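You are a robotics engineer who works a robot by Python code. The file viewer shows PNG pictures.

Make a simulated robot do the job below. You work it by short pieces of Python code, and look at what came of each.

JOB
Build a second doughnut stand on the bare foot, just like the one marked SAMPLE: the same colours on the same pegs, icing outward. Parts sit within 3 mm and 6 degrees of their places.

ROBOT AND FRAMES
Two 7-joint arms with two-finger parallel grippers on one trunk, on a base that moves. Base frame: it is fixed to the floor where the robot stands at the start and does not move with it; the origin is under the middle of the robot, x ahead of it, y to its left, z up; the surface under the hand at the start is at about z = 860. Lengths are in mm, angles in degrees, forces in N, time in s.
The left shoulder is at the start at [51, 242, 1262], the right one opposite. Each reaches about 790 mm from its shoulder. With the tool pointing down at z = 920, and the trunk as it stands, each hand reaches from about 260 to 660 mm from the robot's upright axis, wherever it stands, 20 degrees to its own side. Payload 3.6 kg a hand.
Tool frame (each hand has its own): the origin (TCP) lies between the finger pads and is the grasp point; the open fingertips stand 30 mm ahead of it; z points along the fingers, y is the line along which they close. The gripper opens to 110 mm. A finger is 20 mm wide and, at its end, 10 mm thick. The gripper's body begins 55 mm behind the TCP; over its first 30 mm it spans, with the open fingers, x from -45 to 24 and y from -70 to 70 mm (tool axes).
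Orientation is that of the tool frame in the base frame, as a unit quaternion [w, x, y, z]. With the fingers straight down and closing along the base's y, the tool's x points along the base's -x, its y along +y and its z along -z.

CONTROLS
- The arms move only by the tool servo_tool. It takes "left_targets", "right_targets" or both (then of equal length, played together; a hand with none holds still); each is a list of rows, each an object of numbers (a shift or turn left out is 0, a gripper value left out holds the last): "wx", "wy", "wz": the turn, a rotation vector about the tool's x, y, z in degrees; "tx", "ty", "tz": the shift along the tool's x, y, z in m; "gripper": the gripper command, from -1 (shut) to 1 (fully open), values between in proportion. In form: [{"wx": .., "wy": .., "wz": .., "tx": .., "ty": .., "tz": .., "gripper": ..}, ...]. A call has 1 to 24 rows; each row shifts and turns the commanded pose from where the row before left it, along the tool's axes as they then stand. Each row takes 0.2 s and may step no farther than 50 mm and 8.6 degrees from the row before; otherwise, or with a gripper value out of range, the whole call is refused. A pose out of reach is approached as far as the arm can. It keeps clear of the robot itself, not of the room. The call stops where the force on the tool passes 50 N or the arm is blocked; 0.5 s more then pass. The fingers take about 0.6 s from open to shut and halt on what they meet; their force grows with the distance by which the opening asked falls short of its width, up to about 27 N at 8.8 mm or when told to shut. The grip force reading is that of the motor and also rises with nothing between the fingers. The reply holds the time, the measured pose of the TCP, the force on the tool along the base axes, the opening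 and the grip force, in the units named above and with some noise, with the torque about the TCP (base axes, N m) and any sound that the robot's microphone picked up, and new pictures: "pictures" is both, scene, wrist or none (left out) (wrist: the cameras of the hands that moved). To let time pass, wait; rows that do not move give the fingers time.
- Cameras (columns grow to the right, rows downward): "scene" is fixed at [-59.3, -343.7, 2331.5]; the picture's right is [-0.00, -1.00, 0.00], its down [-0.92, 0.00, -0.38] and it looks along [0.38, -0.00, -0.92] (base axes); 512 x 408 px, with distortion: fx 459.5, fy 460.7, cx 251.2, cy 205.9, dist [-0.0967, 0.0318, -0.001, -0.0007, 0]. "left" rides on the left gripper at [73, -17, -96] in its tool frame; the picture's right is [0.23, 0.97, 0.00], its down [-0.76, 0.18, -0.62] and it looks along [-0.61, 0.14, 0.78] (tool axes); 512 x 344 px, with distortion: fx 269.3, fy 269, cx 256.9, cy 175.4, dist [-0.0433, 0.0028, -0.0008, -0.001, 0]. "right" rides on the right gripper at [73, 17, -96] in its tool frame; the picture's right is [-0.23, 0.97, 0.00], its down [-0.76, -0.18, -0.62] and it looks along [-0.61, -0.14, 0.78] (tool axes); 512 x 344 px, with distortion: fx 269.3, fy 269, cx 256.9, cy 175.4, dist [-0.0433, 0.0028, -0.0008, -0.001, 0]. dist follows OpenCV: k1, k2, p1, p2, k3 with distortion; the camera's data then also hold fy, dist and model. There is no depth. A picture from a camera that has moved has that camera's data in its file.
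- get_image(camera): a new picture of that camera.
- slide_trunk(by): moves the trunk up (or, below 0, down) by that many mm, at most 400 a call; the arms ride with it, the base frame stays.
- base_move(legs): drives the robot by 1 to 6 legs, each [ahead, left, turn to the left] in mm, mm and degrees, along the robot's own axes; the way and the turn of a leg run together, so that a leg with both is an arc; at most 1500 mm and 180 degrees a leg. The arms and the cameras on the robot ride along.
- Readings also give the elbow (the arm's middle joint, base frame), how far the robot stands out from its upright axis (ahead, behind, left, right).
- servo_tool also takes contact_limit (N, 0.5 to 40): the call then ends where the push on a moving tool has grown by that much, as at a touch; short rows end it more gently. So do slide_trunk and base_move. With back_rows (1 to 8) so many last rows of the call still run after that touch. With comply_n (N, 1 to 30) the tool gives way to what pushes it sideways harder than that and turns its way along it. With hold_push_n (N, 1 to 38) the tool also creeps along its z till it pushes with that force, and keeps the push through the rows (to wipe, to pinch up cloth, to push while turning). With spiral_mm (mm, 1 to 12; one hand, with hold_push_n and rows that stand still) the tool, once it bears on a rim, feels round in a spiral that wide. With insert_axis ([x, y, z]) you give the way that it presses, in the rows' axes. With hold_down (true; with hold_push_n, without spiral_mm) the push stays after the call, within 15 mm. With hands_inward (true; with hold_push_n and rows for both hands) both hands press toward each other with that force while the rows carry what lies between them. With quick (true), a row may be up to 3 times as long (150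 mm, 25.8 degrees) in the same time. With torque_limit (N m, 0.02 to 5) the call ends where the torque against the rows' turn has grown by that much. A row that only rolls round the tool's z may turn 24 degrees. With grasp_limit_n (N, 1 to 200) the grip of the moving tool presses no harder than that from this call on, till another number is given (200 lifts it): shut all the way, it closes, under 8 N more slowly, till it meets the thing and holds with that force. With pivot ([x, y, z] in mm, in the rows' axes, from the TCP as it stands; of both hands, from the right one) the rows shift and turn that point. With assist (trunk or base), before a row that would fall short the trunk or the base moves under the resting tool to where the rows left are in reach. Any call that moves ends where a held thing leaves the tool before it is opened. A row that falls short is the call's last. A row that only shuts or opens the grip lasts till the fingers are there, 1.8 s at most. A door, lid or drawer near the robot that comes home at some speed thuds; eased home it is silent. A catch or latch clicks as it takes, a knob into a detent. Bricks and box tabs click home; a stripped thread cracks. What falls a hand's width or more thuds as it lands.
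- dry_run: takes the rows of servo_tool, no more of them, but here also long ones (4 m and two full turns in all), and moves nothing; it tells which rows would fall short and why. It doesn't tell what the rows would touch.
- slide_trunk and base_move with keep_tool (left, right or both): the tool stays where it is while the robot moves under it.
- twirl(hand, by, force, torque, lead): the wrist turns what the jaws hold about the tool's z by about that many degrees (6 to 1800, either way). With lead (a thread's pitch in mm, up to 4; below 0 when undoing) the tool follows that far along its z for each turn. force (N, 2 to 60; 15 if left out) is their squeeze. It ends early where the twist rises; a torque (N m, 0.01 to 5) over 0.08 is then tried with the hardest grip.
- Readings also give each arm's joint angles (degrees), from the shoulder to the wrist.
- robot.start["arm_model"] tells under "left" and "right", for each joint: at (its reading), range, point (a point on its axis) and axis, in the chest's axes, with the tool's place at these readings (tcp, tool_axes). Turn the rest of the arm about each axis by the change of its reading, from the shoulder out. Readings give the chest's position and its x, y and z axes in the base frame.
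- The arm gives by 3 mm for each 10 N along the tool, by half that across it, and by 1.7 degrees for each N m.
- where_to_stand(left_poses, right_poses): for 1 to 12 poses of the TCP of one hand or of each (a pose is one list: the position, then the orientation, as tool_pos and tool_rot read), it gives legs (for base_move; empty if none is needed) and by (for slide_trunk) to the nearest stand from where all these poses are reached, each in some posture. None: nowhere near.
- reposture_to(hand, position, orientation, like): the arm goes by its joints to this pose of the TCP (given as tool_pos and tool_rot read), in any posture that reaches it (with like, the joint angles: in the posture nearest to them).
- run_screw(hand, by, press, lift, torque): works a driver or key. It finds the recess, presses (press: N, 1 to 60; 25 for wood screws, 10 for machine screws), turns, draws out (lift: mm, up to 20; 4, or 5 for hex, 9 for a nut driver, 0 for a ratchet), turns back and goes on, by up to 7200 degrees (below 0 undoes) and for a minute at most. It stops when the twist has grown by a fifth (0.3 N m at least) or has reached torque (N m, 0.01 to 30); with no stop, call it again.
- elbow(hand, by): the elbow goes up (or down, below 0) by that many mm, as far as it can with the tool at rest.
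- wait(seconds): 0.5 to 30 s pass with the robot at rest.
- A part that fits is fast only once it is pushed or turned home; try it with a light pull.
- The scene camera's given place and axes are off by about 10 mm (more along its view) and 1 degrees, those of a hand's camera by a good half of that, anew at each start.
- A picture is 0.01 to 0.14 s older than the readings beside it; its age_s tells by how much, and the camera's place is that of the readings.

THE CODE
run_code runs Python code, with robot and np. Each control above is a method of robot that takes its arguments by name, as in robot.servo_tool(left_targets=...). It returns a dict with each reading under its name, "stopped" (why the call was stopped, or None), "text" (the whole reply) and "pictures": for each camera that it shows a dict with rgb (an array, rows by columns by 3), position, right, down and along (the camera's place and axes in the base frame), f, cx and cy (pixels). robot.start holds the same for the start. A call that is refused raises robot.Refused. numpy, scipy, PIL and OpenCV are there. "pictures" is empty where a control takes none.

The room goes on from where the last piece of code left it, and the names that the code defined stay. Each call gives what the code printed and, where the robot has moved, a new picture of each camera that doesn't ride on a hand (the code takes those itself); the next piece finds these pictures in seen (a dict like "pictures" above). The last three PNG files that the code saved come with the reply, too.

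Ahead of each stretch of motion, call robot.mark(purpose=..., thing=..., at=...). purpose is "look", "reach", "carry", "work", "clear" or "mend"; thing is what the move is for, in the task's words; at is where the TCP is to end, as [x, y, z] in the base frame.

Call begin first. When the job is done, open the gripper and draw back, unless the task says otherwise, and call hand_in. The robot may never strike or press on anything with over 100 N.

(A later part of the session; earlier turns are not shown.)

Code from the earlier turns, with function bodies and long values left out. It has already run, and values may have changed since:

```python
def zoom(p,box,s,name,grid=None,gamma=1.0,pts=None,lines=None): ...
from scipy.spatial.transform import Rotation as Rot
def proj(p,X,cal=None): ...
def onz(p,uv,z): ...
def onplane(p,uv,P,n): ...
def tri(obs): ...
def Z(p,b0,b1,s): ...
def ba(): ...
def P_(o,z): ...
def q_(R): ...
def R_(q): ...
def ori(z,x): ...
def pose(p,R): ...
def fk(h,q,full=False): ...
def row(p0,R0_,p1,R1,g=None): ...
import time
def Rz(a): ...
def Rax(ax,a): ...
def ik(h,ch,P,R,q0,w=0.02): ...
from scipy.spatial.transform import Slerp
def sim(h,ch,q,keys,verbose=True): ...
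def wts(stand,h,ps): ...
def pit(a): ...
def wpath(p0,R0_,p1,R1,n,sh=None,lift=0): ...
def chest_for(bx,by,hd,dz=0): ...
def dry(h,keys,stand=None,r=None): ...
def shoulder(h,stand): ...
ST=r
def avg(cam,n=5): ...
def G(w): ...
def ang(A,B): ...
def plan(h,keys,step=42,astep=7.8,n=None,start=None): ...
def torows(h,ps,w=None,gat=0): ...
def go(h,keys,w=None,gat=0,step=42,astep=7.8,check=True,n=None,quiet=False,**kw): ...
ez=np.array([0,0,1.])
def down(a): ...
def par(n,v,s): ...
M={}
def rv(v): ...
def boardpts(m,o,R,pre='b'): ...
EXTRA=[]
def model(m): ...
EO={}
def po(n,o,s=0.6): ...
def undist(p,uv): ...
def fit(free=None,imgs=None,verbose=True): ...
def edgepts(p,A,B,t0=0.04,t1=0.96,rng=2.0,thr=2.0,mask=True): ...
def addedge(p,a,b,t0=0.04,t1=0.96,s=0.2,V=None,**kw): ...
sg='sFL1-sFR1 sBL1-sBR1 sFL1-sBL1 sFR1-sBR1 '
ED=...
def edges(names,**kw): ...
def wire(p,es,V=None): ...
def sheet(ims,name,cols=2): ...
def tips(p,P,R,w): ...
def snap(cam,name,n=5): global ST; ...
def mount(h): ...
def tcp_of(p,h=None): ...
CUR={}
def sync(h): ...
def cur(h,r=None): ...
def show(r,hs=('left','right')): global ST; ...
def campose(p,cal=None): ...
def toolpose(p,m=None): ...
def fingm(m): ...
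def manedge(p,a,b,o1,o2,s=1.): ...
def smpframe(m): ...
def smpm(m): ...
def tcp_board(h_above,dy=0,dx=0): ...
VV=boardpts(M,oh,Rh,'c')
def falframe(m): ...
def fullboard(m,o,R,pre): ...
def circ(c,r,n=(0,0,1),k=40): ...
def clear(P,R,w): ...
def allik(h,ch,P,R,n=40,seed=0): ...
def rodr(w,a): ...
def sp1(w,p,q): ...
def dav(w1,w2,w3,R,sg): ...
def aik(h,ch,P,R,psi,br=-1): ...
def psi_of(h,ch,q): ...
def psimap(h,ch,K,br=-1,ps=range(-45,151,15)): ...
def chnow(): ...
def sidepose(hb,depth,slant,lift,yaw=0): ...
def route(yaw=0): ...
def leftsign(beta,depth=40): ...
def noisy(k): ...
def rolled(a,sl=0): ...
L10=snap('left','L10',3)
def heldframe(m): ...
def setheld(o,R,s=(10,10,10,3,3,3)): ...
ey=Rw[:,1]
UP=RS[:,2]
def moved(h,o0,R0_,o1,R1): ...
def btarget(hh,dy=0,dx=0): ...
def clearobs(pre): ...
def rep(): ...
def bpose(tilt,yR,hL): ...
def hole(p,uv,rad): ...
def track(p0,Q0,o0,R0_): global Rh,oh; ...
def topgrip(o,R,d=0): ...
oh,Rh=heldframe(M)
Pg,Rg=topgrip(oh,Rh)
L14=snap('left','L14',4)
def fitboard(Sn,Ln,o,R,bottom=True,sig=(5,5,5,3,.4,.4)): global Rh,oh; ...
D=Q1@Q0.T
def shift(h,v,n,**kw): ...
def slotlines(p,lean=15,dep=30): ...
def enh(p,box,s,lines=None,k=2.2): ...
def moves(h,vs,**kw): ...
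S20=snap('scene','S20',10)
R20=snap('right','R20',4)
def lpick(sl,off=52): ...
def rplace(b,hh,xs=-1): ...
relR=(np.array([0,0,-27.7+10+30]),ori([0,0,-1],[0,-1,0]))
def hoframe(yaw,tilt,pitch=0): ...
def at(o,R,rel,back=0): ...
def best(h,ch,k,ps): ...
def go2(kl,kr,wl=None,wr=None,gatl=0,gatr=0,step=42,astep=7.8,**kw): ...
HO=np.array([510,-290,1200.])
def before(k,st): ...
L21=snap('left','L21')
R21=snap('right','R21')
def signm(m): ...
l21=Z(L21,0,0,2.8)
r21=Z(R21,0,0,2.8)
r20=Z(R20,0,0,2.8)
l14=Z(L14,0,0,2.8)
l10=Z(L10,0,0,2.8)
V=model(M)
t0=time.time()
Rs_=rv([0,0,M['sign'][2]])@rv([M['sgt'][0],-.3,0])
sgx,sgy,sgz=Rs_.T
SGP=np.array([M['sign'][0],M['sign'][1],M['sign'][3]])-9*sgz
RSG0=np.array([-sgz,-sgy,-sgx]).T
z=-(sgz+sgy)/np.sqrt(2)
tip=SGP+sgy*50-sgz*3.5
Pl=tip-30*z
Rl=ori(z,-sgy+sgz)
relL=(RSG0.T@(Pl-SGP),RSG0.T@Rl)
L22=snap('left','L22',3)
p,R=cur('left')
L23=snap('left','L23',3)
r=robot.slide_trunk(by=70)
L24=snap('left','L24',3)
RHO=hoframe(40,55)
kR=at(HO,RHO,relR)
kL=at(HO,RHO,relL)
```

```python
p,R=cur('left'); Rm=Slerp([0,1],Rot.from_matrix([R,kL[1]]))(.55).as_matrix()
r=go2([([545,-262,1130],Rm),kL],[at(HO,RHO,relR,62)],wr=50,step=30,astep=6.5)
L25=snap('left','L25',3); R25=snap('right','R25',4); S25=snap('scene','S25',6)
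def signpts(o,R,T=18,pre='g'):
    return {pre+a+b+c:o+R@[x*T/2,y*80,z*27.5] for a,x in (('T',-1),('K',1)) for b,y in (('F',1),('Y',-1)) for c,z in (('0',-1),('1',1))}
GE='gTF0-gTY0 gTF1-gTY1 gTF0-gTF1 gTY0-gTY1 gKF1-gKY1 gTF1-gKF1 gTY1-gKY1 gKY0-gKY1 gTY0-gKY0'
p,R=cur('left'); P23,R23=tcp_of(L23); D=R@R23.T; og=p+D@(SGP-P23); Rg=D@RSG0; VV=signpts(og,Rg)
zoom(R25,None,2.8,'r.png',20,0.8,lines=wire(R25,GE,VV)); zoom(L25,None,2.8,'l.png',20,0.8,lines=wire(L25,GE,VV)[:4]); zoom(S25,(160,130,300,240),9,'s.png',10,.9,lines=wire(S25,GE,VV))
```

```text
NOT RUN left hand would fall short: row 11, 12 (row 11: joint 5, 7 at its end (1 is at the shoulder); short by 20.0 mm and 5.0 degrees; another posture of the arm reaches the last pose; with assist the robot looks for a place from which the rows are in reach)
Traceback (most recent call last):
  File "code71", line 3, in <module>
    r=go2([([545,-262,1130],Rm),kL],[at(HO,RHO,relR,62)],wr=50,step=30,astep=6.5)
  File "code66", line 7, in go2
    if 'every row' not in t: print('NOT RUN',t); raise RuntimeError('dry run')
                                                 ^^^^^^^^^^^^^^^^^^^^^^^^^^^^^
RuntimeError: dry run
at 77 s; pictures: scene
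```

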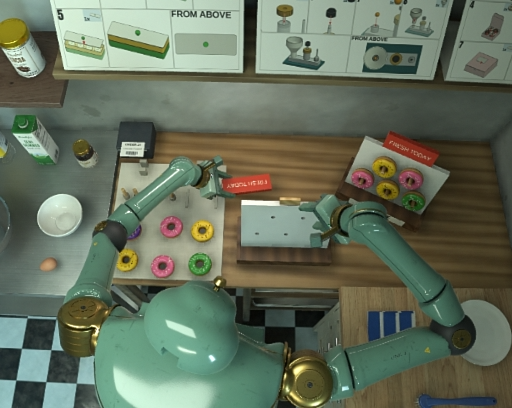

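```python
ch=chnow(); res=[]
def best(h,ch,k,ps): 
    o=[aik(h,ch,k[0],k[1],p) for p in ps]; return min(-99 if x is None else min(x[1],abs(x[0][5])-15) for x in o)
for x in (500,540):
  for y in (-200,-260):
    for z in (1150,1210):
      for yaw in (20,35,50,65):
        for tilt in (15,30,45):
          for pt in (-20,0,20):
            o=np.array([x,y,z]); R=hoframe(yaw,tilt,pt)
            a=best('left',ch,at(o,R,relL),(45,80)); b=min(best('right',ch,at(o,R,relR),(60,90)),best('right',ch,at(o,R,relR,62),(60,90)))
            res.append((min(a,b),round(a),round(b),x,y,z,yaw,tilt,pt))
res.sort(reverse=True)
for x in res[:10]:
    o=np.array(x[3:6]); R=hoframe(*x[6:]); print(x[1:],dry('left',[('a',)+at(o,R,relL)])[:60],'|',dry('right',[('a',)+at(o,R,relR,62),('a',)+at(o,R,relR),('p',)+rplace(0,45),('p',)+rplace(0,0)])[:90])
```

```text
(40, 34, 540, -260, 1150, 50, 45, -20) left : row 1 (row 1: joint 5, 7 at its end; short by 61.0 mm | every row is in reach
(34, 34, 540, -260, 1210, 50, 45, -20) left : row 1 (row 1: joint 5, 7 at its end; short by 94.0 mm | every row is in reach
(33, 35, 540, -260, 1210, 35, 45, 0) left : row 1 (row 1: joint 5, 7 at its end; short by 26.0 mm | every row is in reach
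(31, 36, 500, -260, 1210, 50, 45, -20) left : row 1 (row 1: joint 5, 7 at its end; short by 94.0 mm | every row is in reach
(30, 33, 500, -260, 1150, 50, 45, -20) left : row 1 (row 1: joint 5, 7 at its end; short by 57.0 mm | every row is in reach
(30, 30, 500, -200, 1210, 50, 45, -20) left : row 1 (row 1: joint 5, 7 at its end; short by 90.0 mm | every row is in reach
(30, 35, 540, -260, 1150, 35, 45, 0) every row is in reach | every row is in reach
(29, 31, 500, -200, 1150, 50, 45, -20) left : row 1 (row 1: joint 5, 7 at its end; short by 54.0 mm | every row is in reach
(33, 27, 540, -200, 1150, 50, 45, -20) left : row 1 (row 1: joint 5, 7 at its end; short by 58.0 mm | every row is in reach
(29, 27, 540, -260, 1150, 65, 45, -20) left : row 1 (row 1: joint 5, 7 at its end; short by 65.0 mm | every row is in reach
at 77 s; pictures: scene
```

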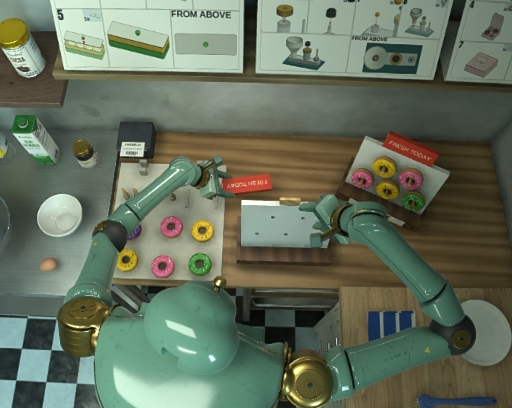

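```python
for c in ((540,-260,1150,35,45,0),(530,-260,1170,35,35,0),(530,-260,1170,35,35,20),(530,-260,1170,25,40,15),(530,-260,1170,40,30,15),(540,-260,1150,50,45,-20)):
    o=np.array(c[:3]); R=hoframe(*c[3:]); kl=at(o,R,relL); kr=at(o,R,relR)
    print(c,kl[1][:,2],kr[1][:,2]); 
    for ps in (50,75):
        a=aik('left',ch,*kl,ps); b=aik('right',ch,*kr,ps+10); print('   ',a and a[0].round(),b and b[0].round())
    print('   ',dry('left',[('a',)+kl,('a',)+at(o,R,relL,80)])[:60],'|',dry('right',[('a',)+at(o,R,relR,62),('a',)+kr,('p',)+rplace(0,45),('p',)+rplace(0,0)])[:90])
```

```text
(540, -260, 1150, 35, 45, 0) [ 0.12 -0.83 -0.54] [ 0.48  0.52 -0.7 ]
    [  40.   41.  -30.  109.  107.  -78. -131.] [ 69.  13. -65.  89.  79. -74. 123.]
    [  61.   55.  -61.  109.  113.  -52. -140.] [ 86.  17. -87.  89.  85. -54. 126.]
    left : row 2 (row 2: joint 5, 7 at its end; short by 21.0 mm | every row is in reach
(530, -260, 1170, 35, 35, 0) [ 0.19 -0.76 -0.62] [ 0.57  0.6  -0.57]
    [  44.   41.  -31.  116.  102.  -85. -123.] [ 66.  17. -64.  97.  71. -64. 124.]
    [  67.   56.  -62.  116.  103.  -58. -129.] [ 85.  22. -88.  97.  71. -44. 133.]
    left : row 2 (row 2: joint 3, 7 at its end; short by 43.0 mm | every row is in reach
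(530, -260, 1170, 35, 35, 20) [ 0.45 -0.8  -0.39] [ 0.57  0.6  -0.57]
    [  27.   42.  -29.  127.   69.  -59. -123.] [ 66.  17. -64.  97.  71. -64. 104.]
    [  51.   58.  -60.  127.   56.  -38. -107.] [ 85.  22. -88.  97.  71. -44. 113.]
    left : row 2 (row 2: joint 3, 5 at its end; short by 10.0 mm | every row is in reach
(530, -260, 1170, 25, 40, 15) [ 0.21 -0.88 -0.43] [ 0.62  0.46 -0.64]
    [  33.   43.  -26.  116.  100.  -66. -142.] [ 68.  14. -65.  98.  66. -76. 127.]
    [  54.   58.  -57.  116.  104.  -40. -148.] [ 86.  18. -87.  98.  68. -58. 137.]
    every row is in reach | every row is in reach
(530, -260, 1170, 40, 30, 15) [ 0.48 -0.74 -0.48] [ 0.55  0.68 -0.49]
    [  32.   41.  -31.  130.   67.  -71. -114.] [ 64.  19. -64.  97.  74. -55.  98.]
    [  56.   57.  -62.  130.   57.  -50. -100.] [ 83.  24. -88.  97.  72. -35. 107.]
    left : row 2 (row 2: joint 3, 5 at its end; short by 52.0 mm | every row is in reach
(540, -260, 1150, 50, 45, -20) [ 0.01 -0.75 -0.66] [ 0.33  0.63 -0.7 ]
    [  51.   38.  -35.  104.  116.  -94. -113.] [ 71.  12. -64.  81.  96. -73. 119.]
    [  72.   51.  -66.  104.  122.  -68. -124.] [ 86.  16. -87.  81. 107. -53. 114.]
    left : row 1, 2 (row 1: joint 5, 7 at its end; short by 61.0 | every row is in reach
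at 77 s; pictures: scene
```

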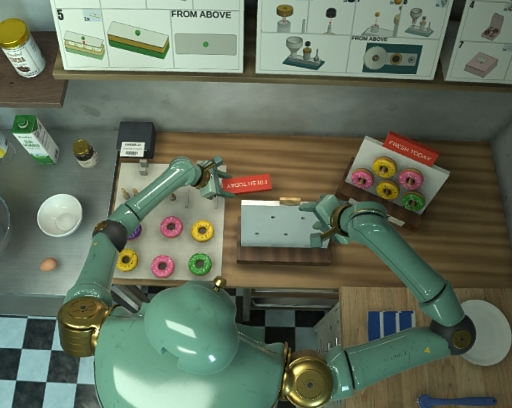

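```python
res=[]
def best(h,ch,k,ps): 
    o=[aik(h,ch,k[0],k[1],p) for p in ps]; return min(-99 if (x is None or x[0][6]<-60) else min(x[1],abs(x[0][5])-15) for x in o)
for x in (540,580):
  for y in (-180,-240,-300):
    for z in (1100,1170):
      for yaw in (-15,0,15,30,45):
        for tilt in (0,15,30,45):
          for pt in (-40,-20,0,20):
            o=np.array([x,y,z]); R=hoframe(yaw,tilt,pt)
            a=best('left',ch,at(o,R,relL),(65,85))
            if a<5: continue
            b=min(best('right',ch,at(o,R,relR),(60,80)),best('right',ch,at(o,R,relR,62),(60,80)))
            res.append((min(a,b),round(a),round(b),x,y,z,yaw,tilt,pt))
res.sort(reverse=True)
for x in res[:14]:
    o=np.array(x[3:6]); R=hoframe(*x[6:]); print(x[1:],dry('left',[('a',)+at(o,R,relL),('a',)+at(o,R,relL,70)])[:60],'|',dry('right',[('a',)+at(o,R,relR,62),('a',)+at(o,R,relR),('p',)+rplace(0,45),('p',)+rplace(0,0)])[:90])
```

```text
(5, 12, 580, -180, 1100, 15, 30, 20) every row is in reach | right : row 2, 3 (row 2: the arm would meet the other arm; short by 53.0 mm and 0.0 degree
(7, 0, 580, -300, 1100, 0, 30, 20) every row is in reach | every row is in reach
(12, -4, 580, -180, 1100, 15, 15, 20) every row is in reach | right : row 2, 3 (row 2: the arm would meet the other arm; short by 52.0 mm and 0.0 degree
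(8, -7, 540, -300, 1100, 0, 30, 20) every row is in reach | every row is in reach
(24, -99, 580, -240, 1100, 0, 0, 20) every row is in reach | every row is in reach
(24, -99, 580, -240, 1100, -15, 0, 0) every row is in reach | right : row 1, 2, 3, 4 (row 1: the arm would meet the robot's body; short by 20.0 mm and 4
(24, -99, 540, -180, 1100, 0, 0, 20) every row is in reach | right : row 2, 3 (row 2: the arm would meet the other arm; short by 29.0 mm and 0.0 degree
(24, -99, 540, -240, 1100, 0, 0, 20) every row is in reach | every row is in reach
(23, -99, 580, -240, 1170, 0, 0, 20) every row is in reach | every row is in reach
(23, -99, 540, -180, 1170, 0, 0, 20) every row is in reach | every row is in reach
(22, -99, 580, -300, 1100, 0, 0, 20) every row is in reach | every row is in reach
(22, -99, 580, -300, 1100, -15, 0, 0) every row is in reach | right : row 2, 3, 4 (row 2: the arm would meet the robot's body; short by 43.0 mm and 0.0 
(22, -99, 540, -180, 1100, -15, 0, 0) every row is in reach | right : row 1, 2, 3, 4 (row 1: the arm would meet the robot's body; short by 44.0 mm and 8
(21, -99, 580, -180, 1100, -15, 0, 0) every row is in reach | right : row 1, 2, 3, 4 (row 1: the arm would meet the robot's body; short by 47.0 mm and 8
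at 77 s; pictures: scene
```

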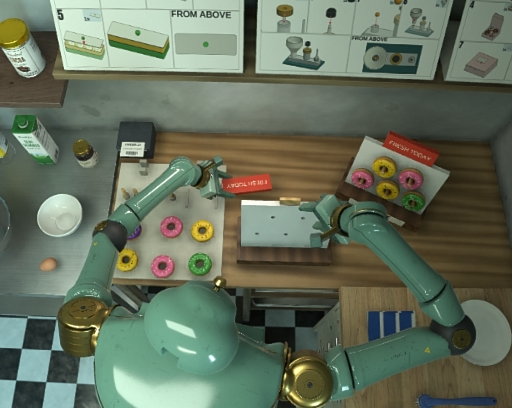

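```python
for c in [(550,-285,1170,yaw,tilt,pt) for yaw in (5,15,25) for tilt in (25,35,45) for pt in (5,15)]:
    o=np.array(c[:3]); R=hoframe(*c[3:]); kl=at(o,R,relL); kr=at(o,R,relR)
    print(c[3:],dry('left',[('a',)+kl,('a',)+at(o,R,relL,70)])[:60],'|',dry('right',[('a',)+at(o,R,relR,62),('a',)+kr,('p',)+rplace(0,45),('p',)+rplace(0,0)])[:70])
```

```text
(5, 25, 5) every row is in reach | every row is in reach
(5, 25, 15) every row is in reach | every row is in reach
(5, 35, 5) every row is in reach | every row is in reach
(5, 35, 15) every row is in reach | every row is in reach
(5, 45, 5) left : row 1, 2 (row 1: joint 5, 7 at its end; short by 11.0 | every row is in reach
(5, 45, 15) every row is in reach | every row is in reach
(15, 25, 5) every row is in reach | every row is in reach
(15, 25, 15) every row is in reach | every row is in reach
(15, 35, 5) every row is in reach | every row is in reach
(15, 35, 15) every row is in reach | every row is in reach
(15, 45, 5) left : row 2 (row 2: joint 5, 7 at its end; short by 60.0 mm | every row is in reach
(15, 45, 15) every row is in reach | every row is in reach
(25, 25, 5) every row is in reach | every row is in reach
(25, 25, 15) every row is in reach | every row is in reach
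(25, 35, 5) every row is in reach | every row is in reach
(25, 35, 15) every row is in reach | every row is in reach
(25, 45, 5) left : row 2 (row 2: joint 5, 7 at its end; short by 13.0 mm | every row is in reach
(25, 45, 15) every row is in reach | every row is in reach
at 77 s; pictures: scene
```

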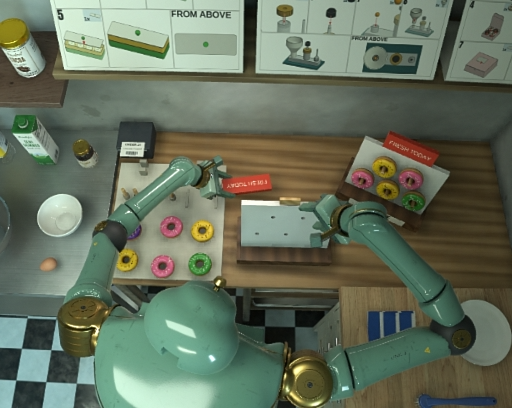

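```python
HO=np.array([550,-285,1180.]); RHO=hoframe(17,32,12); kR=at(HO,RHO,relR); kL=at(HO,RHO,relL)
robot.mark(purpose='carry',thing='FRESH TODAY sign, to the right hand',at=kL[0].round().tolist())
r=go2([kL],[at(HO,RHO,relR,62)],wr=50,step=30,astep=6.5)
L25=snap('left','L25',3); R25=snap('right','R25',4); S25=snap('scene','S25',6)
def signpts(o,R,T=18,pre='g'):
    return {pre+a+b+c:o+R@[x*T/2,y*80,z*27.5] for a,x in (('T',-1),('K',1)) for b,y in (('F',1),('Y',-1)) for c,z in (('0',-1),('1',1))}
GE='gTF0-gTY0 gTF1-gTY1 gTF0-gTF1 gTY0-gTY1 gKF1-gKY1 gTF1-gKF1 gTY1-gKY1 gKY0-gKY1 gTY0-gKY0'
p,R=cur('left'); P23,R23=tcp_of(L23); D=R@R23.T; og=p+D@(SGP-P23); Rg=D@RSG0; VV=signpts(og,Rg)
zoom(R25,None,2.8,'r.png',20,0.8,lines=wire(R25,GE,VV)); zoom(L25,None,2.8,'l.png',20,0.8,lines=wire(L25,GE,VV)[:4]); zoom(S25,(160,130,300,240),9,'s.png',10,.9,lines=wire(S25,GE,VV))
```

```text
stopped: None t 79.5
left [ 518.53 -221.83 1185.43] [518.7, -223.7, 1187.2] F [-0.4, -0.5, 0.3] T [0.04, 0.04, 0.01] w 54.8 27.2 q [100.7, 52.2, -109.2, 103.7, 144.3, -29.3, 172.1] el [343.1, 174.0, 1350.7]
right [ 491.73 -313.79 1218.92] [492.0, -313.3, 1219.8] F [-0.4, 0.1, -0.2] T [0.02, 0.02, -0.01] w 49.9 0.1 q [87.4, 28.7, -85.8, 114.9, 56.6, -65.0, 158.7] el [239.3, -659.5, 1305.1]
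  !! ["left joints allow a turn about the tool's z of: [360.0, -10.0]", "right joints allow a turn about the tool's z of: [60.0, -360.0]", 'stops so far: 1, the hardest at 61 N']
  rows 10 miss [-0.08 -2.9  -0.44] [-2.56  1.15 -0.07]
at 79 s; pictures: scene, r.png, l.png, s.png
```

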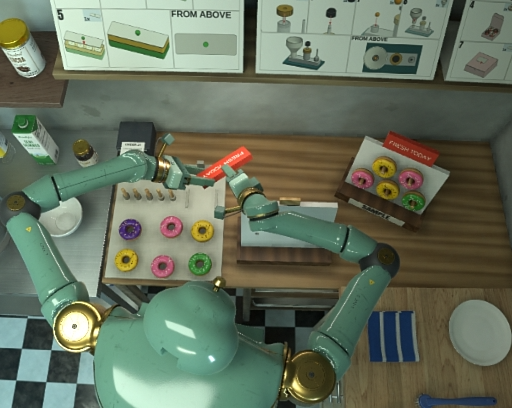

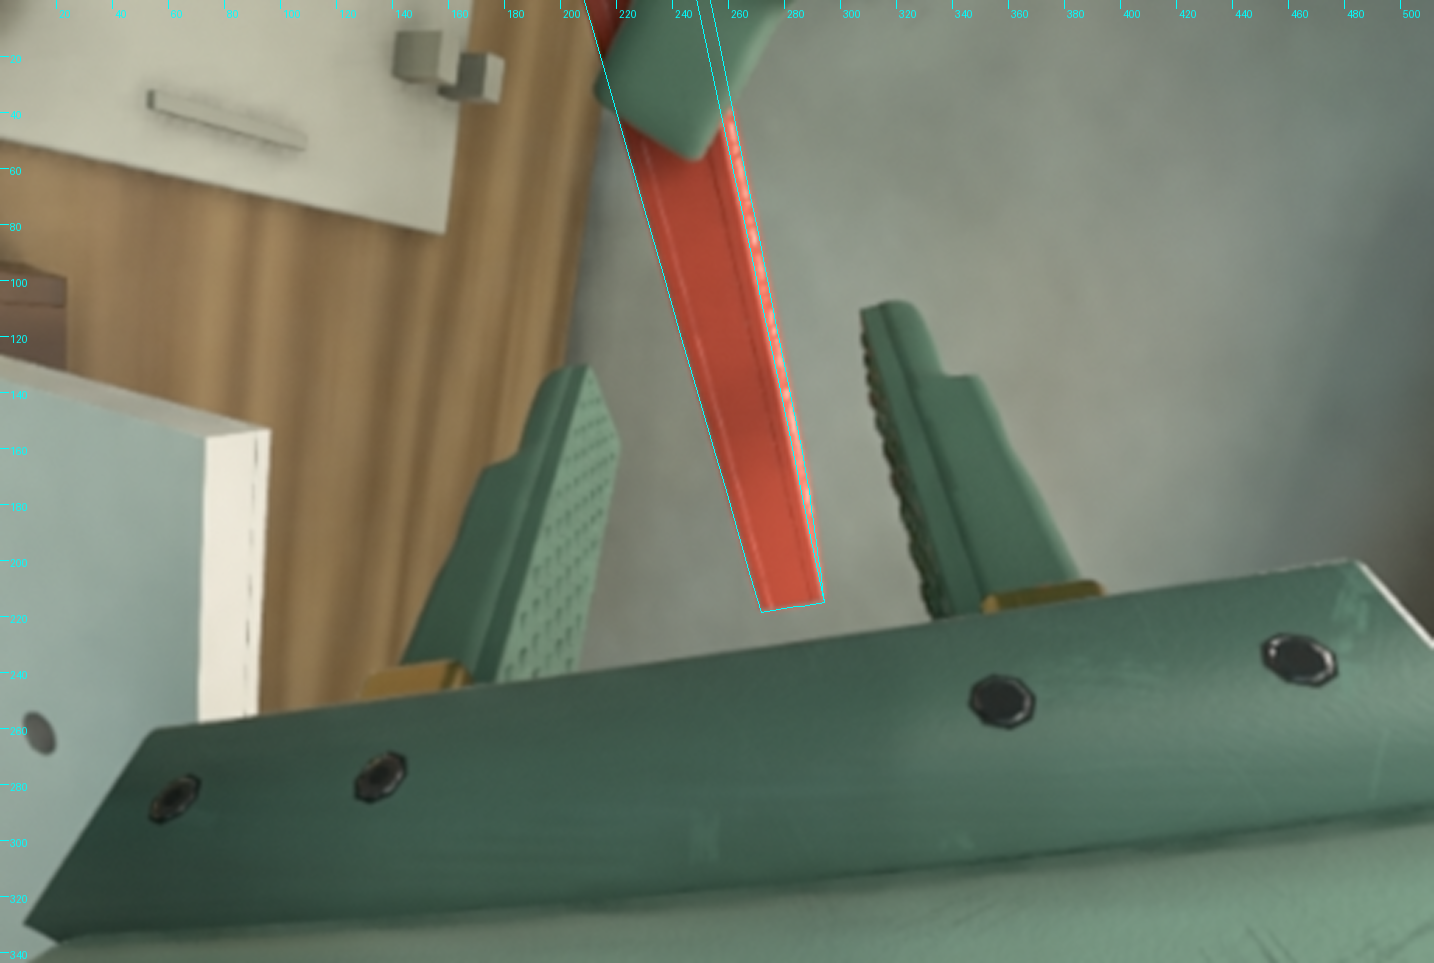

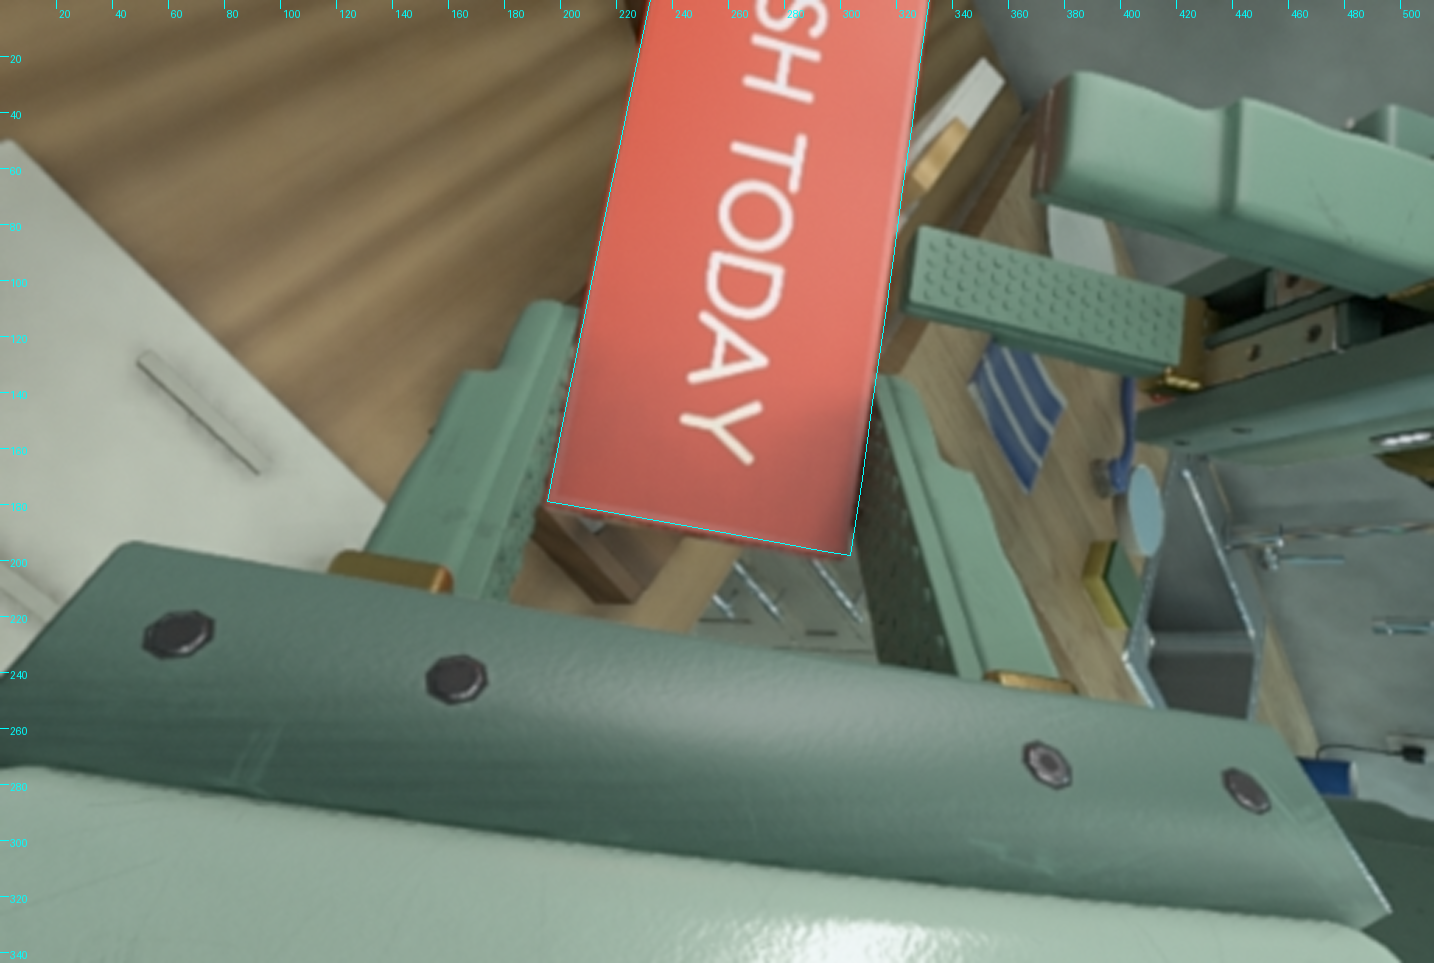

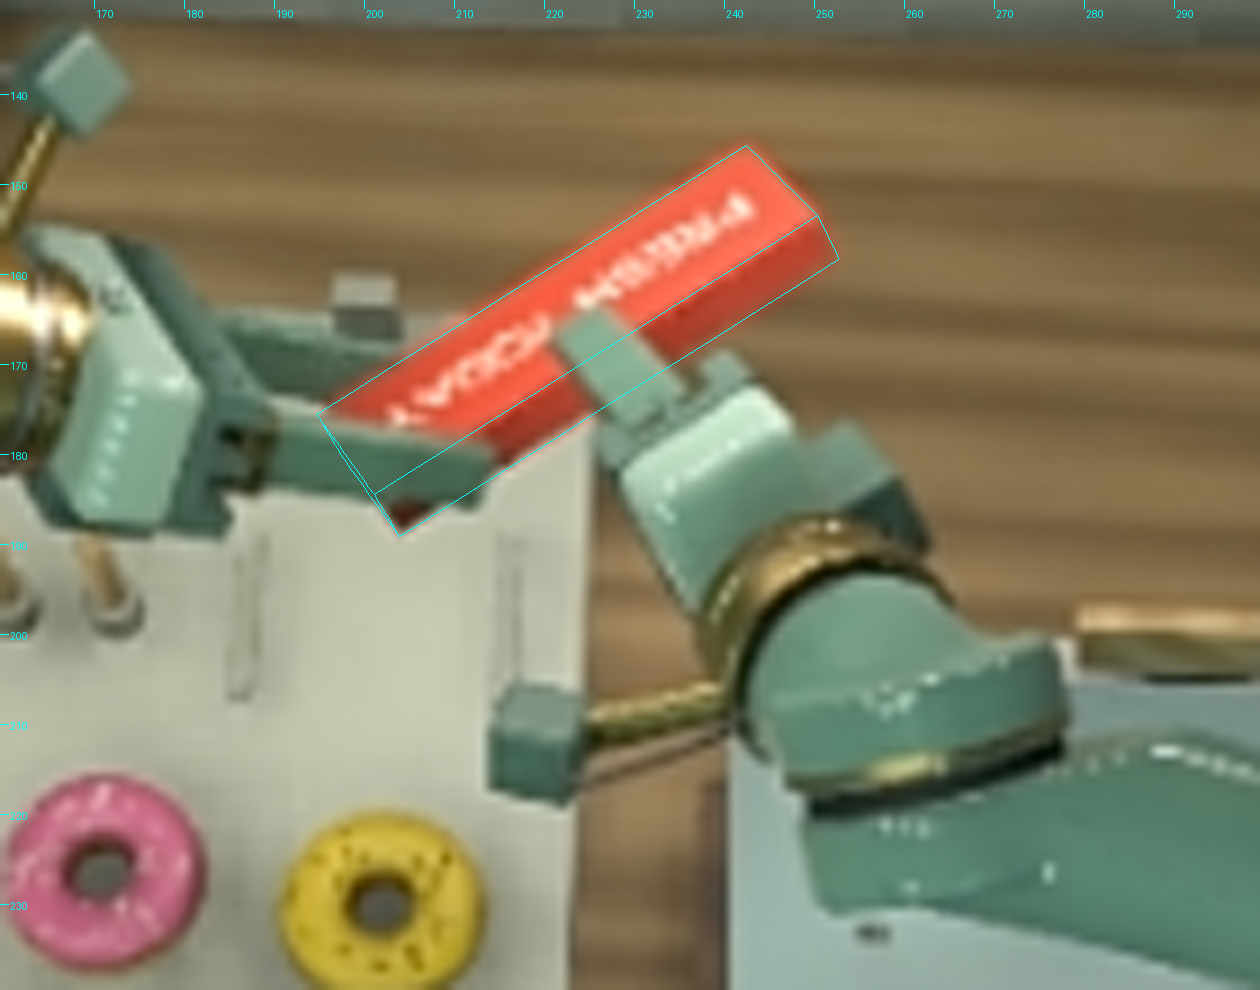

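```python
kR=at(og,Rg,relR)
robot.mark(purpose='reach',thing='FRESH TODAY sign',at=kR[0].round().tolist())
r=go('right',[kR],step=22)
p,R=cur('right'); e=Rg.T@(p-kR[0]); print('off',e)
assert np.abs(e).max()<5
r=robot.servo_tool(right_targets=[row(p,R,kR[0],kR[1],G(30)),{'gripper':-1}]); show(r)
L26=snap('left','L26',3); R26=snap('right','R26',4)
zoom(R26,None,2.8,'r.png',20,0.8,lines=wire(R26,'gTF0-gTY0 gTF1-gTY1 gKF1-gKY1',VV)); zoom(L26,None,2.8,'l.png',20,0.8,lines=wire(L26,GE,VV)[:4])
```

```text
stopped: None t 80.7
right [ 541.63 -293.95 1184.63] [541.5, -294.2, 1186.1] F [-0.1, 0.3, -0.2] T [-0.02, -0.01, 0.02] w 49.9 0.0 q [83.3, 21.3, -86.6, 100.9, 52.1, -58.2, 152.8] el [257.4, -624.1, 1280.6]
  !! ["right joints allow a turn about the tool's z of: [70.0, -360.0]", 'stops so far: 1, the hardest at 61 N']
  rows 4 miss [ 1.41 -0.91 -1.46] 0.35 []
off [ 1.02  1.33 -1.45]
stopped: None t 81.3
left [ 516.82 -220.73 1185.43] [518.6, -221.5, 1185.8] F [-1.2, 2.6, 0.1] T [0.03, 0.02, 0.0] w 54.8 26.8 q [100.5, 52.3, -108.9, 103.7, 144.5, -29.6, 171.8] el [342.8, 175.5, 1353.6]
right [ 540.57 -293.95 1187.99] [539.7, -294.0, 1188.6] F [1.3, -1.6, -0.9] T [-0.03, -0.01, -0.04] w 17.6 27.2 q [83.6, 21.4, -86.5, 101.2, 52.6, -58.2, 152.4] el [261.1, -627.1, 1284.0]
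  !! ["right joints allow a turn about the tool's z of: [70.0, -360.0]", 'stops so far: 1, the hardest at 61 N']
at 81 s; pictures: scene, r.png, l.png
```

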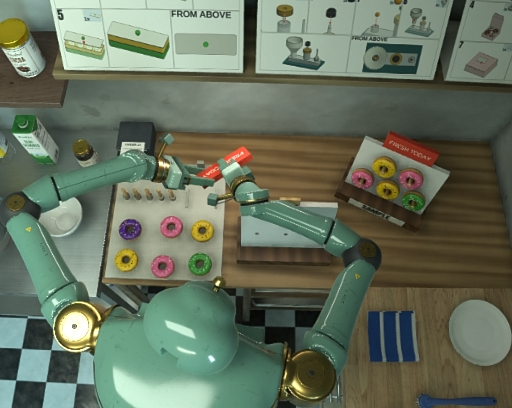

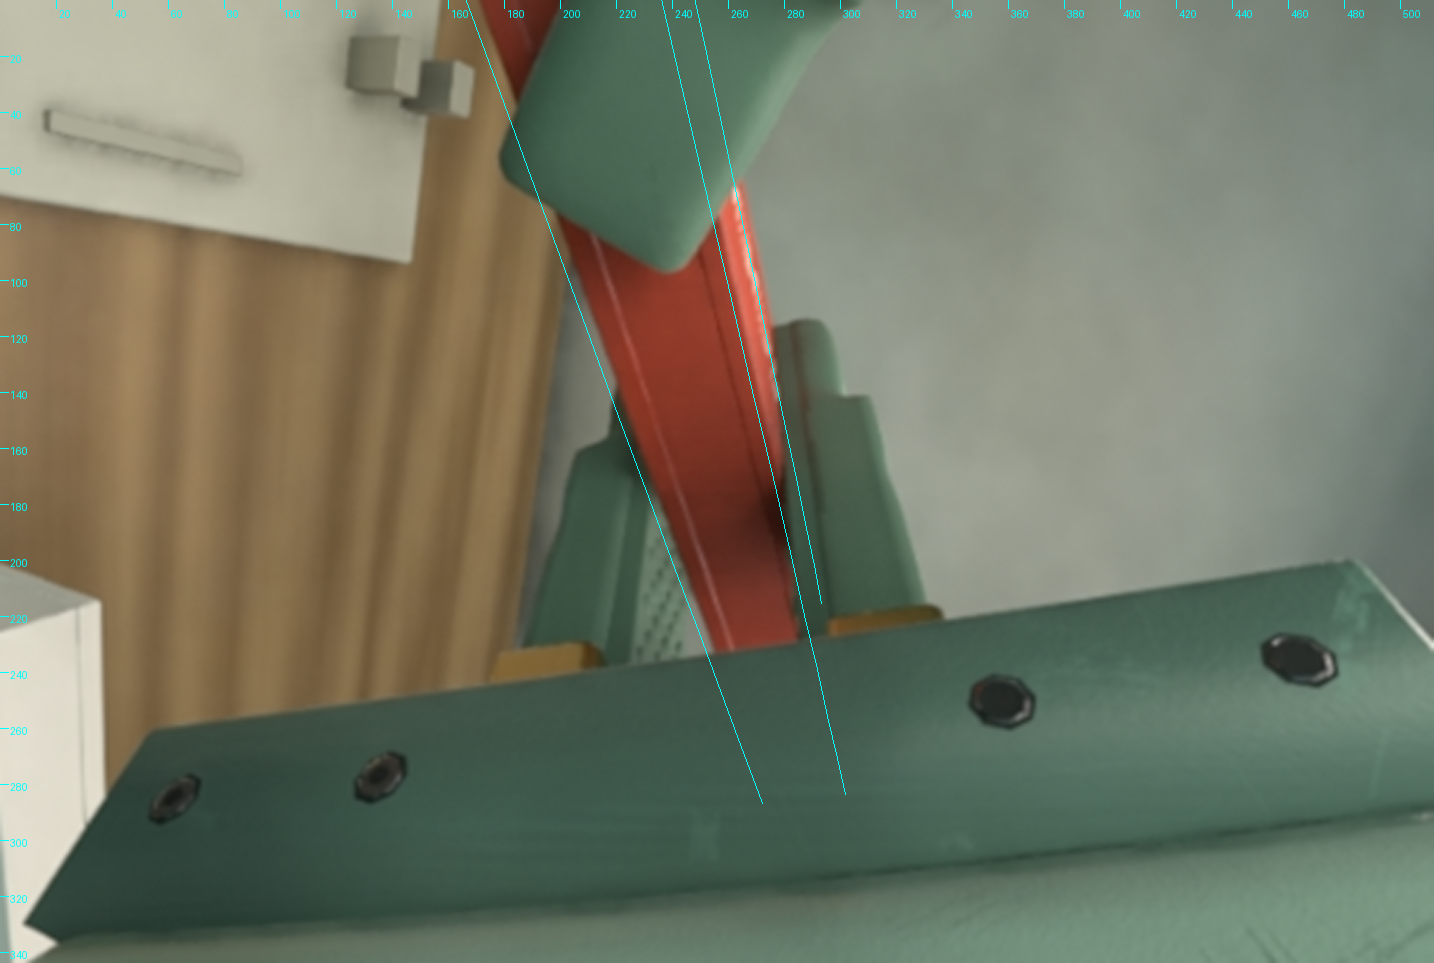

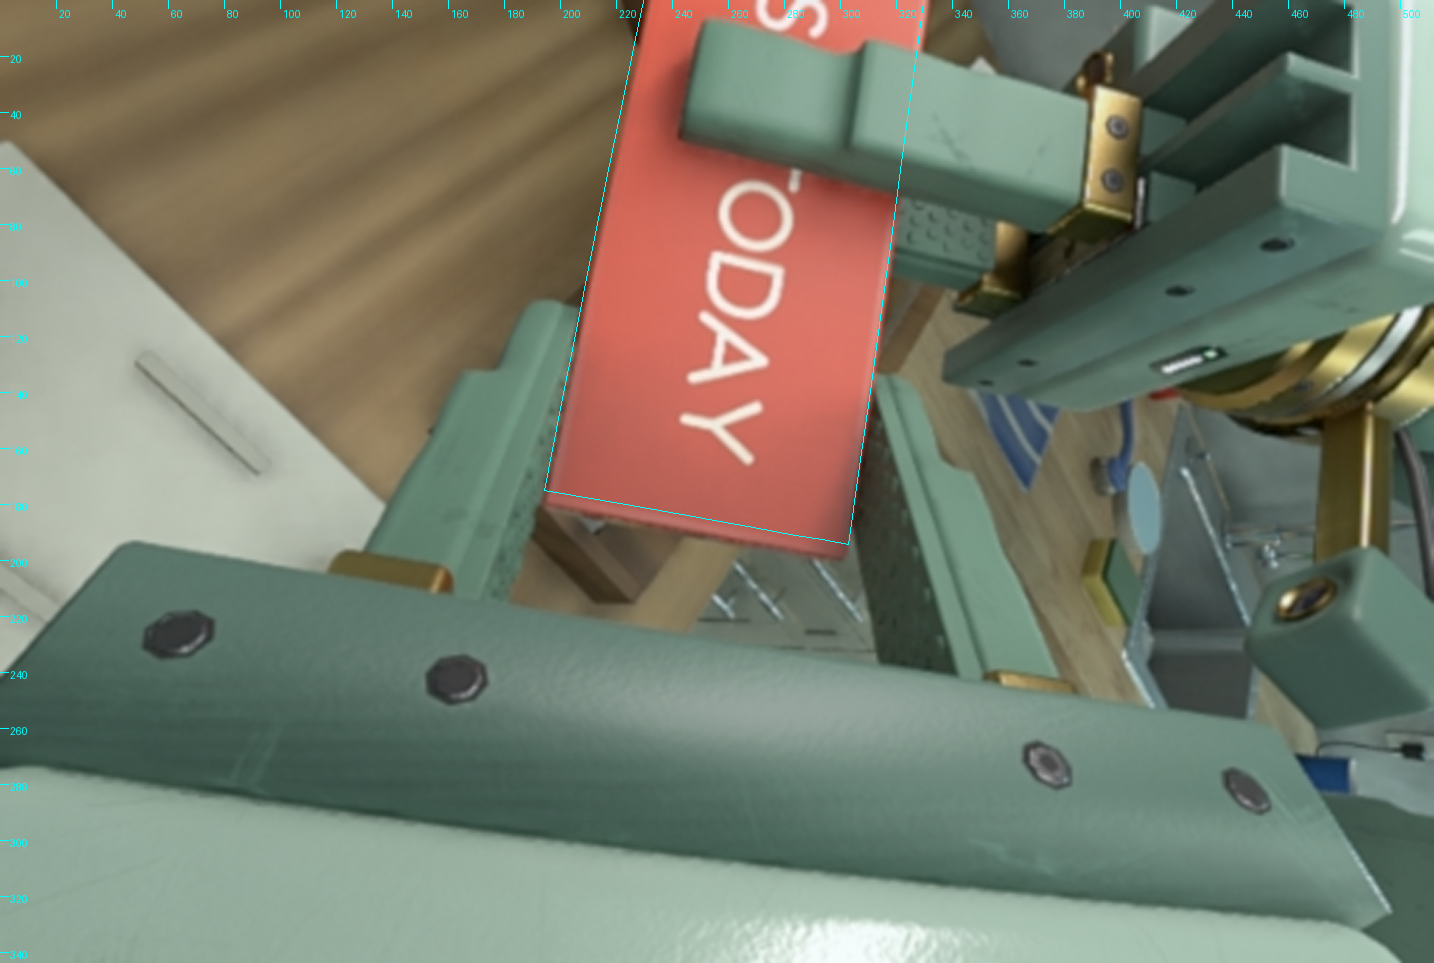

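```python
def show(r,hs=('left','right')):
    global ST
    ST=r; print('stopped:',r['stopped'],'t',r.get('time_s'))
    for h in ('left','right'):
        P,R=sync(h); P2,R2=cur(h,r); CUR[h]=((P+P2)/2,Rot.from_matrix([R,R2]).mean([2,1]).as_matrix())
    for h in hs:
        print(h,CUR[h][0],'F',r[h+'_wrist_force'],'T',r[h+'_ft_torque'],'w',r[h+'_gripper_width'],r[h+'_finger_force'],'q',r[h+'_joint angles'],'el',r[h+'_elbow'])
    ex_=[l for l in r['text'].split('\n') if not l.startswith(('time_s','left_','right_','trunk travel','robot x','stands out','chest','stops so far: 1,','left joints','right joints','stopped in'))]
    if ex_: print('  !!',ex_)
show(ST,())
oh,Rh=heldframe(M); BO,BR=oh.copy(),Rh.copy(); TOP=BO+BR@[9.2,0,M['Hb'][0]]; print(TOP)
p,R=cur('right'); sgrel=(R.T@(og-p),R.T@Rg); print(sgrel[0],np.degrees(Rot.from_matrix(sgrel[1]@relR[1]).as_rotvec()))
def signtcp(hh,dx=0,dy=0):
    o=TOP+BR@[dx,dy,27.5+hh]; R=BR@relR[1]; return o-R@[sgrel[0][0],0,sgrel[0][2]],R
robot.mark(purpose='clear',thing='FRESH TODAY sign',at=[440,-140,1180])
p,R=cur('left')
ps=plan('left',[(p-R[:,2]*55,R)],step=28); rows=[{'gripper':G(76)}]+torows('left',ps)
print(robot.dry_run(left_targets=rows)['text'])
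r=robot.servo_tool(left_targets=rows); show(r)
robot.mark(purpose='carry',thing='FRESH TODAY sign, onto the tenon of the board',at=signtcp(0)[0].round().tolist())
p,R=cur('right'); Pe,Re=signtcp(27); Rm=Slerp([0,1],Rot.from_matrix([R,Re]))(.97).as_matrix()
r=go2([([440,-140,1180],ori([0.08,-1,-0.05],ez))],[(Pe+UP*22+ey*10,Rm),(Pe,Re)],step=32,astep=7.5)
L27=snap('left','L27',5); R27=snap('right','R27',4); S27=snap('scene','S27',8)
p,R=cur('right'); print('off',BR.T@(p-signtcp(0)[0]))
VV=dict(model(M)); VV.update(signpts(p+R@[sgrel[0][0],0,sgrel[0][2]],R@relR[1].T))
zoom(R27,None,2.8,'r.png',20,0.8); zoom(L27,(150,10,330,130),8,'l.png',20,0.8); zoom(S27,(220,160,355,260),10,'s.png',10,.9,lines=wire(S27,GE+' HtFL0-HtFL1 HtFR0-HtFR1',VV))
```

```text
stopped: None t 81.3
[ 474.98 -476.26 1100.21]
[ 1.02 -1.46 13.9 ] [-0.04  0.02  0.29]
every row is in reach
stopped: None t 82.6
left [ 516.8  -174.47 1214.41] F [0.9, -0.2, 0.3] T [-0.01, -0.01, -0.04] w 75.4 0.1 q [103.4, 60.4, -107.1, 106.0, 148.0, -37.8, 172.7] el [312.2, 209.6, 1353.7]
right [ 540.19 -294.05 1188.48] F [0.7, -0.4, 0.5] T [-0.01, 0.0, 0.0] w 17.6 26.6 q [83.6, 21.4, -86.5, 101.2, 52.7, -58.3, 152.5] el [260.7, -622.8, 1283.6]
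stopped: None t 87.3
left [ 437.01 -137.53 1179.64] F [0.3, 0.3, -0.1] T [0.0, -0.01, -0.02] w 75.4 0.0 q [24.4, 67.4, -37.0, 116.7, 163.5, -40.2, 100.6] el [216.8, 253.8, 1212.3]
right [ 493.38 -475.17 1166.12] F [-0.5, -0.6, -0.5] T [-0.01, 0.0, 0.04] w 17.6 27.2 q [93.7, 13.9, -87.8, 54.5, 148.4, -135.6, -8.1] el [279.4, -585.0, 1337.8]
  rows 21 miss [-2.99  2.47 -0.36] [-0.74  0.4   0.24]
off [-0.79  0.39 27.02]
at 87 s; pictures: scene, r.png, l.png, s.png
```

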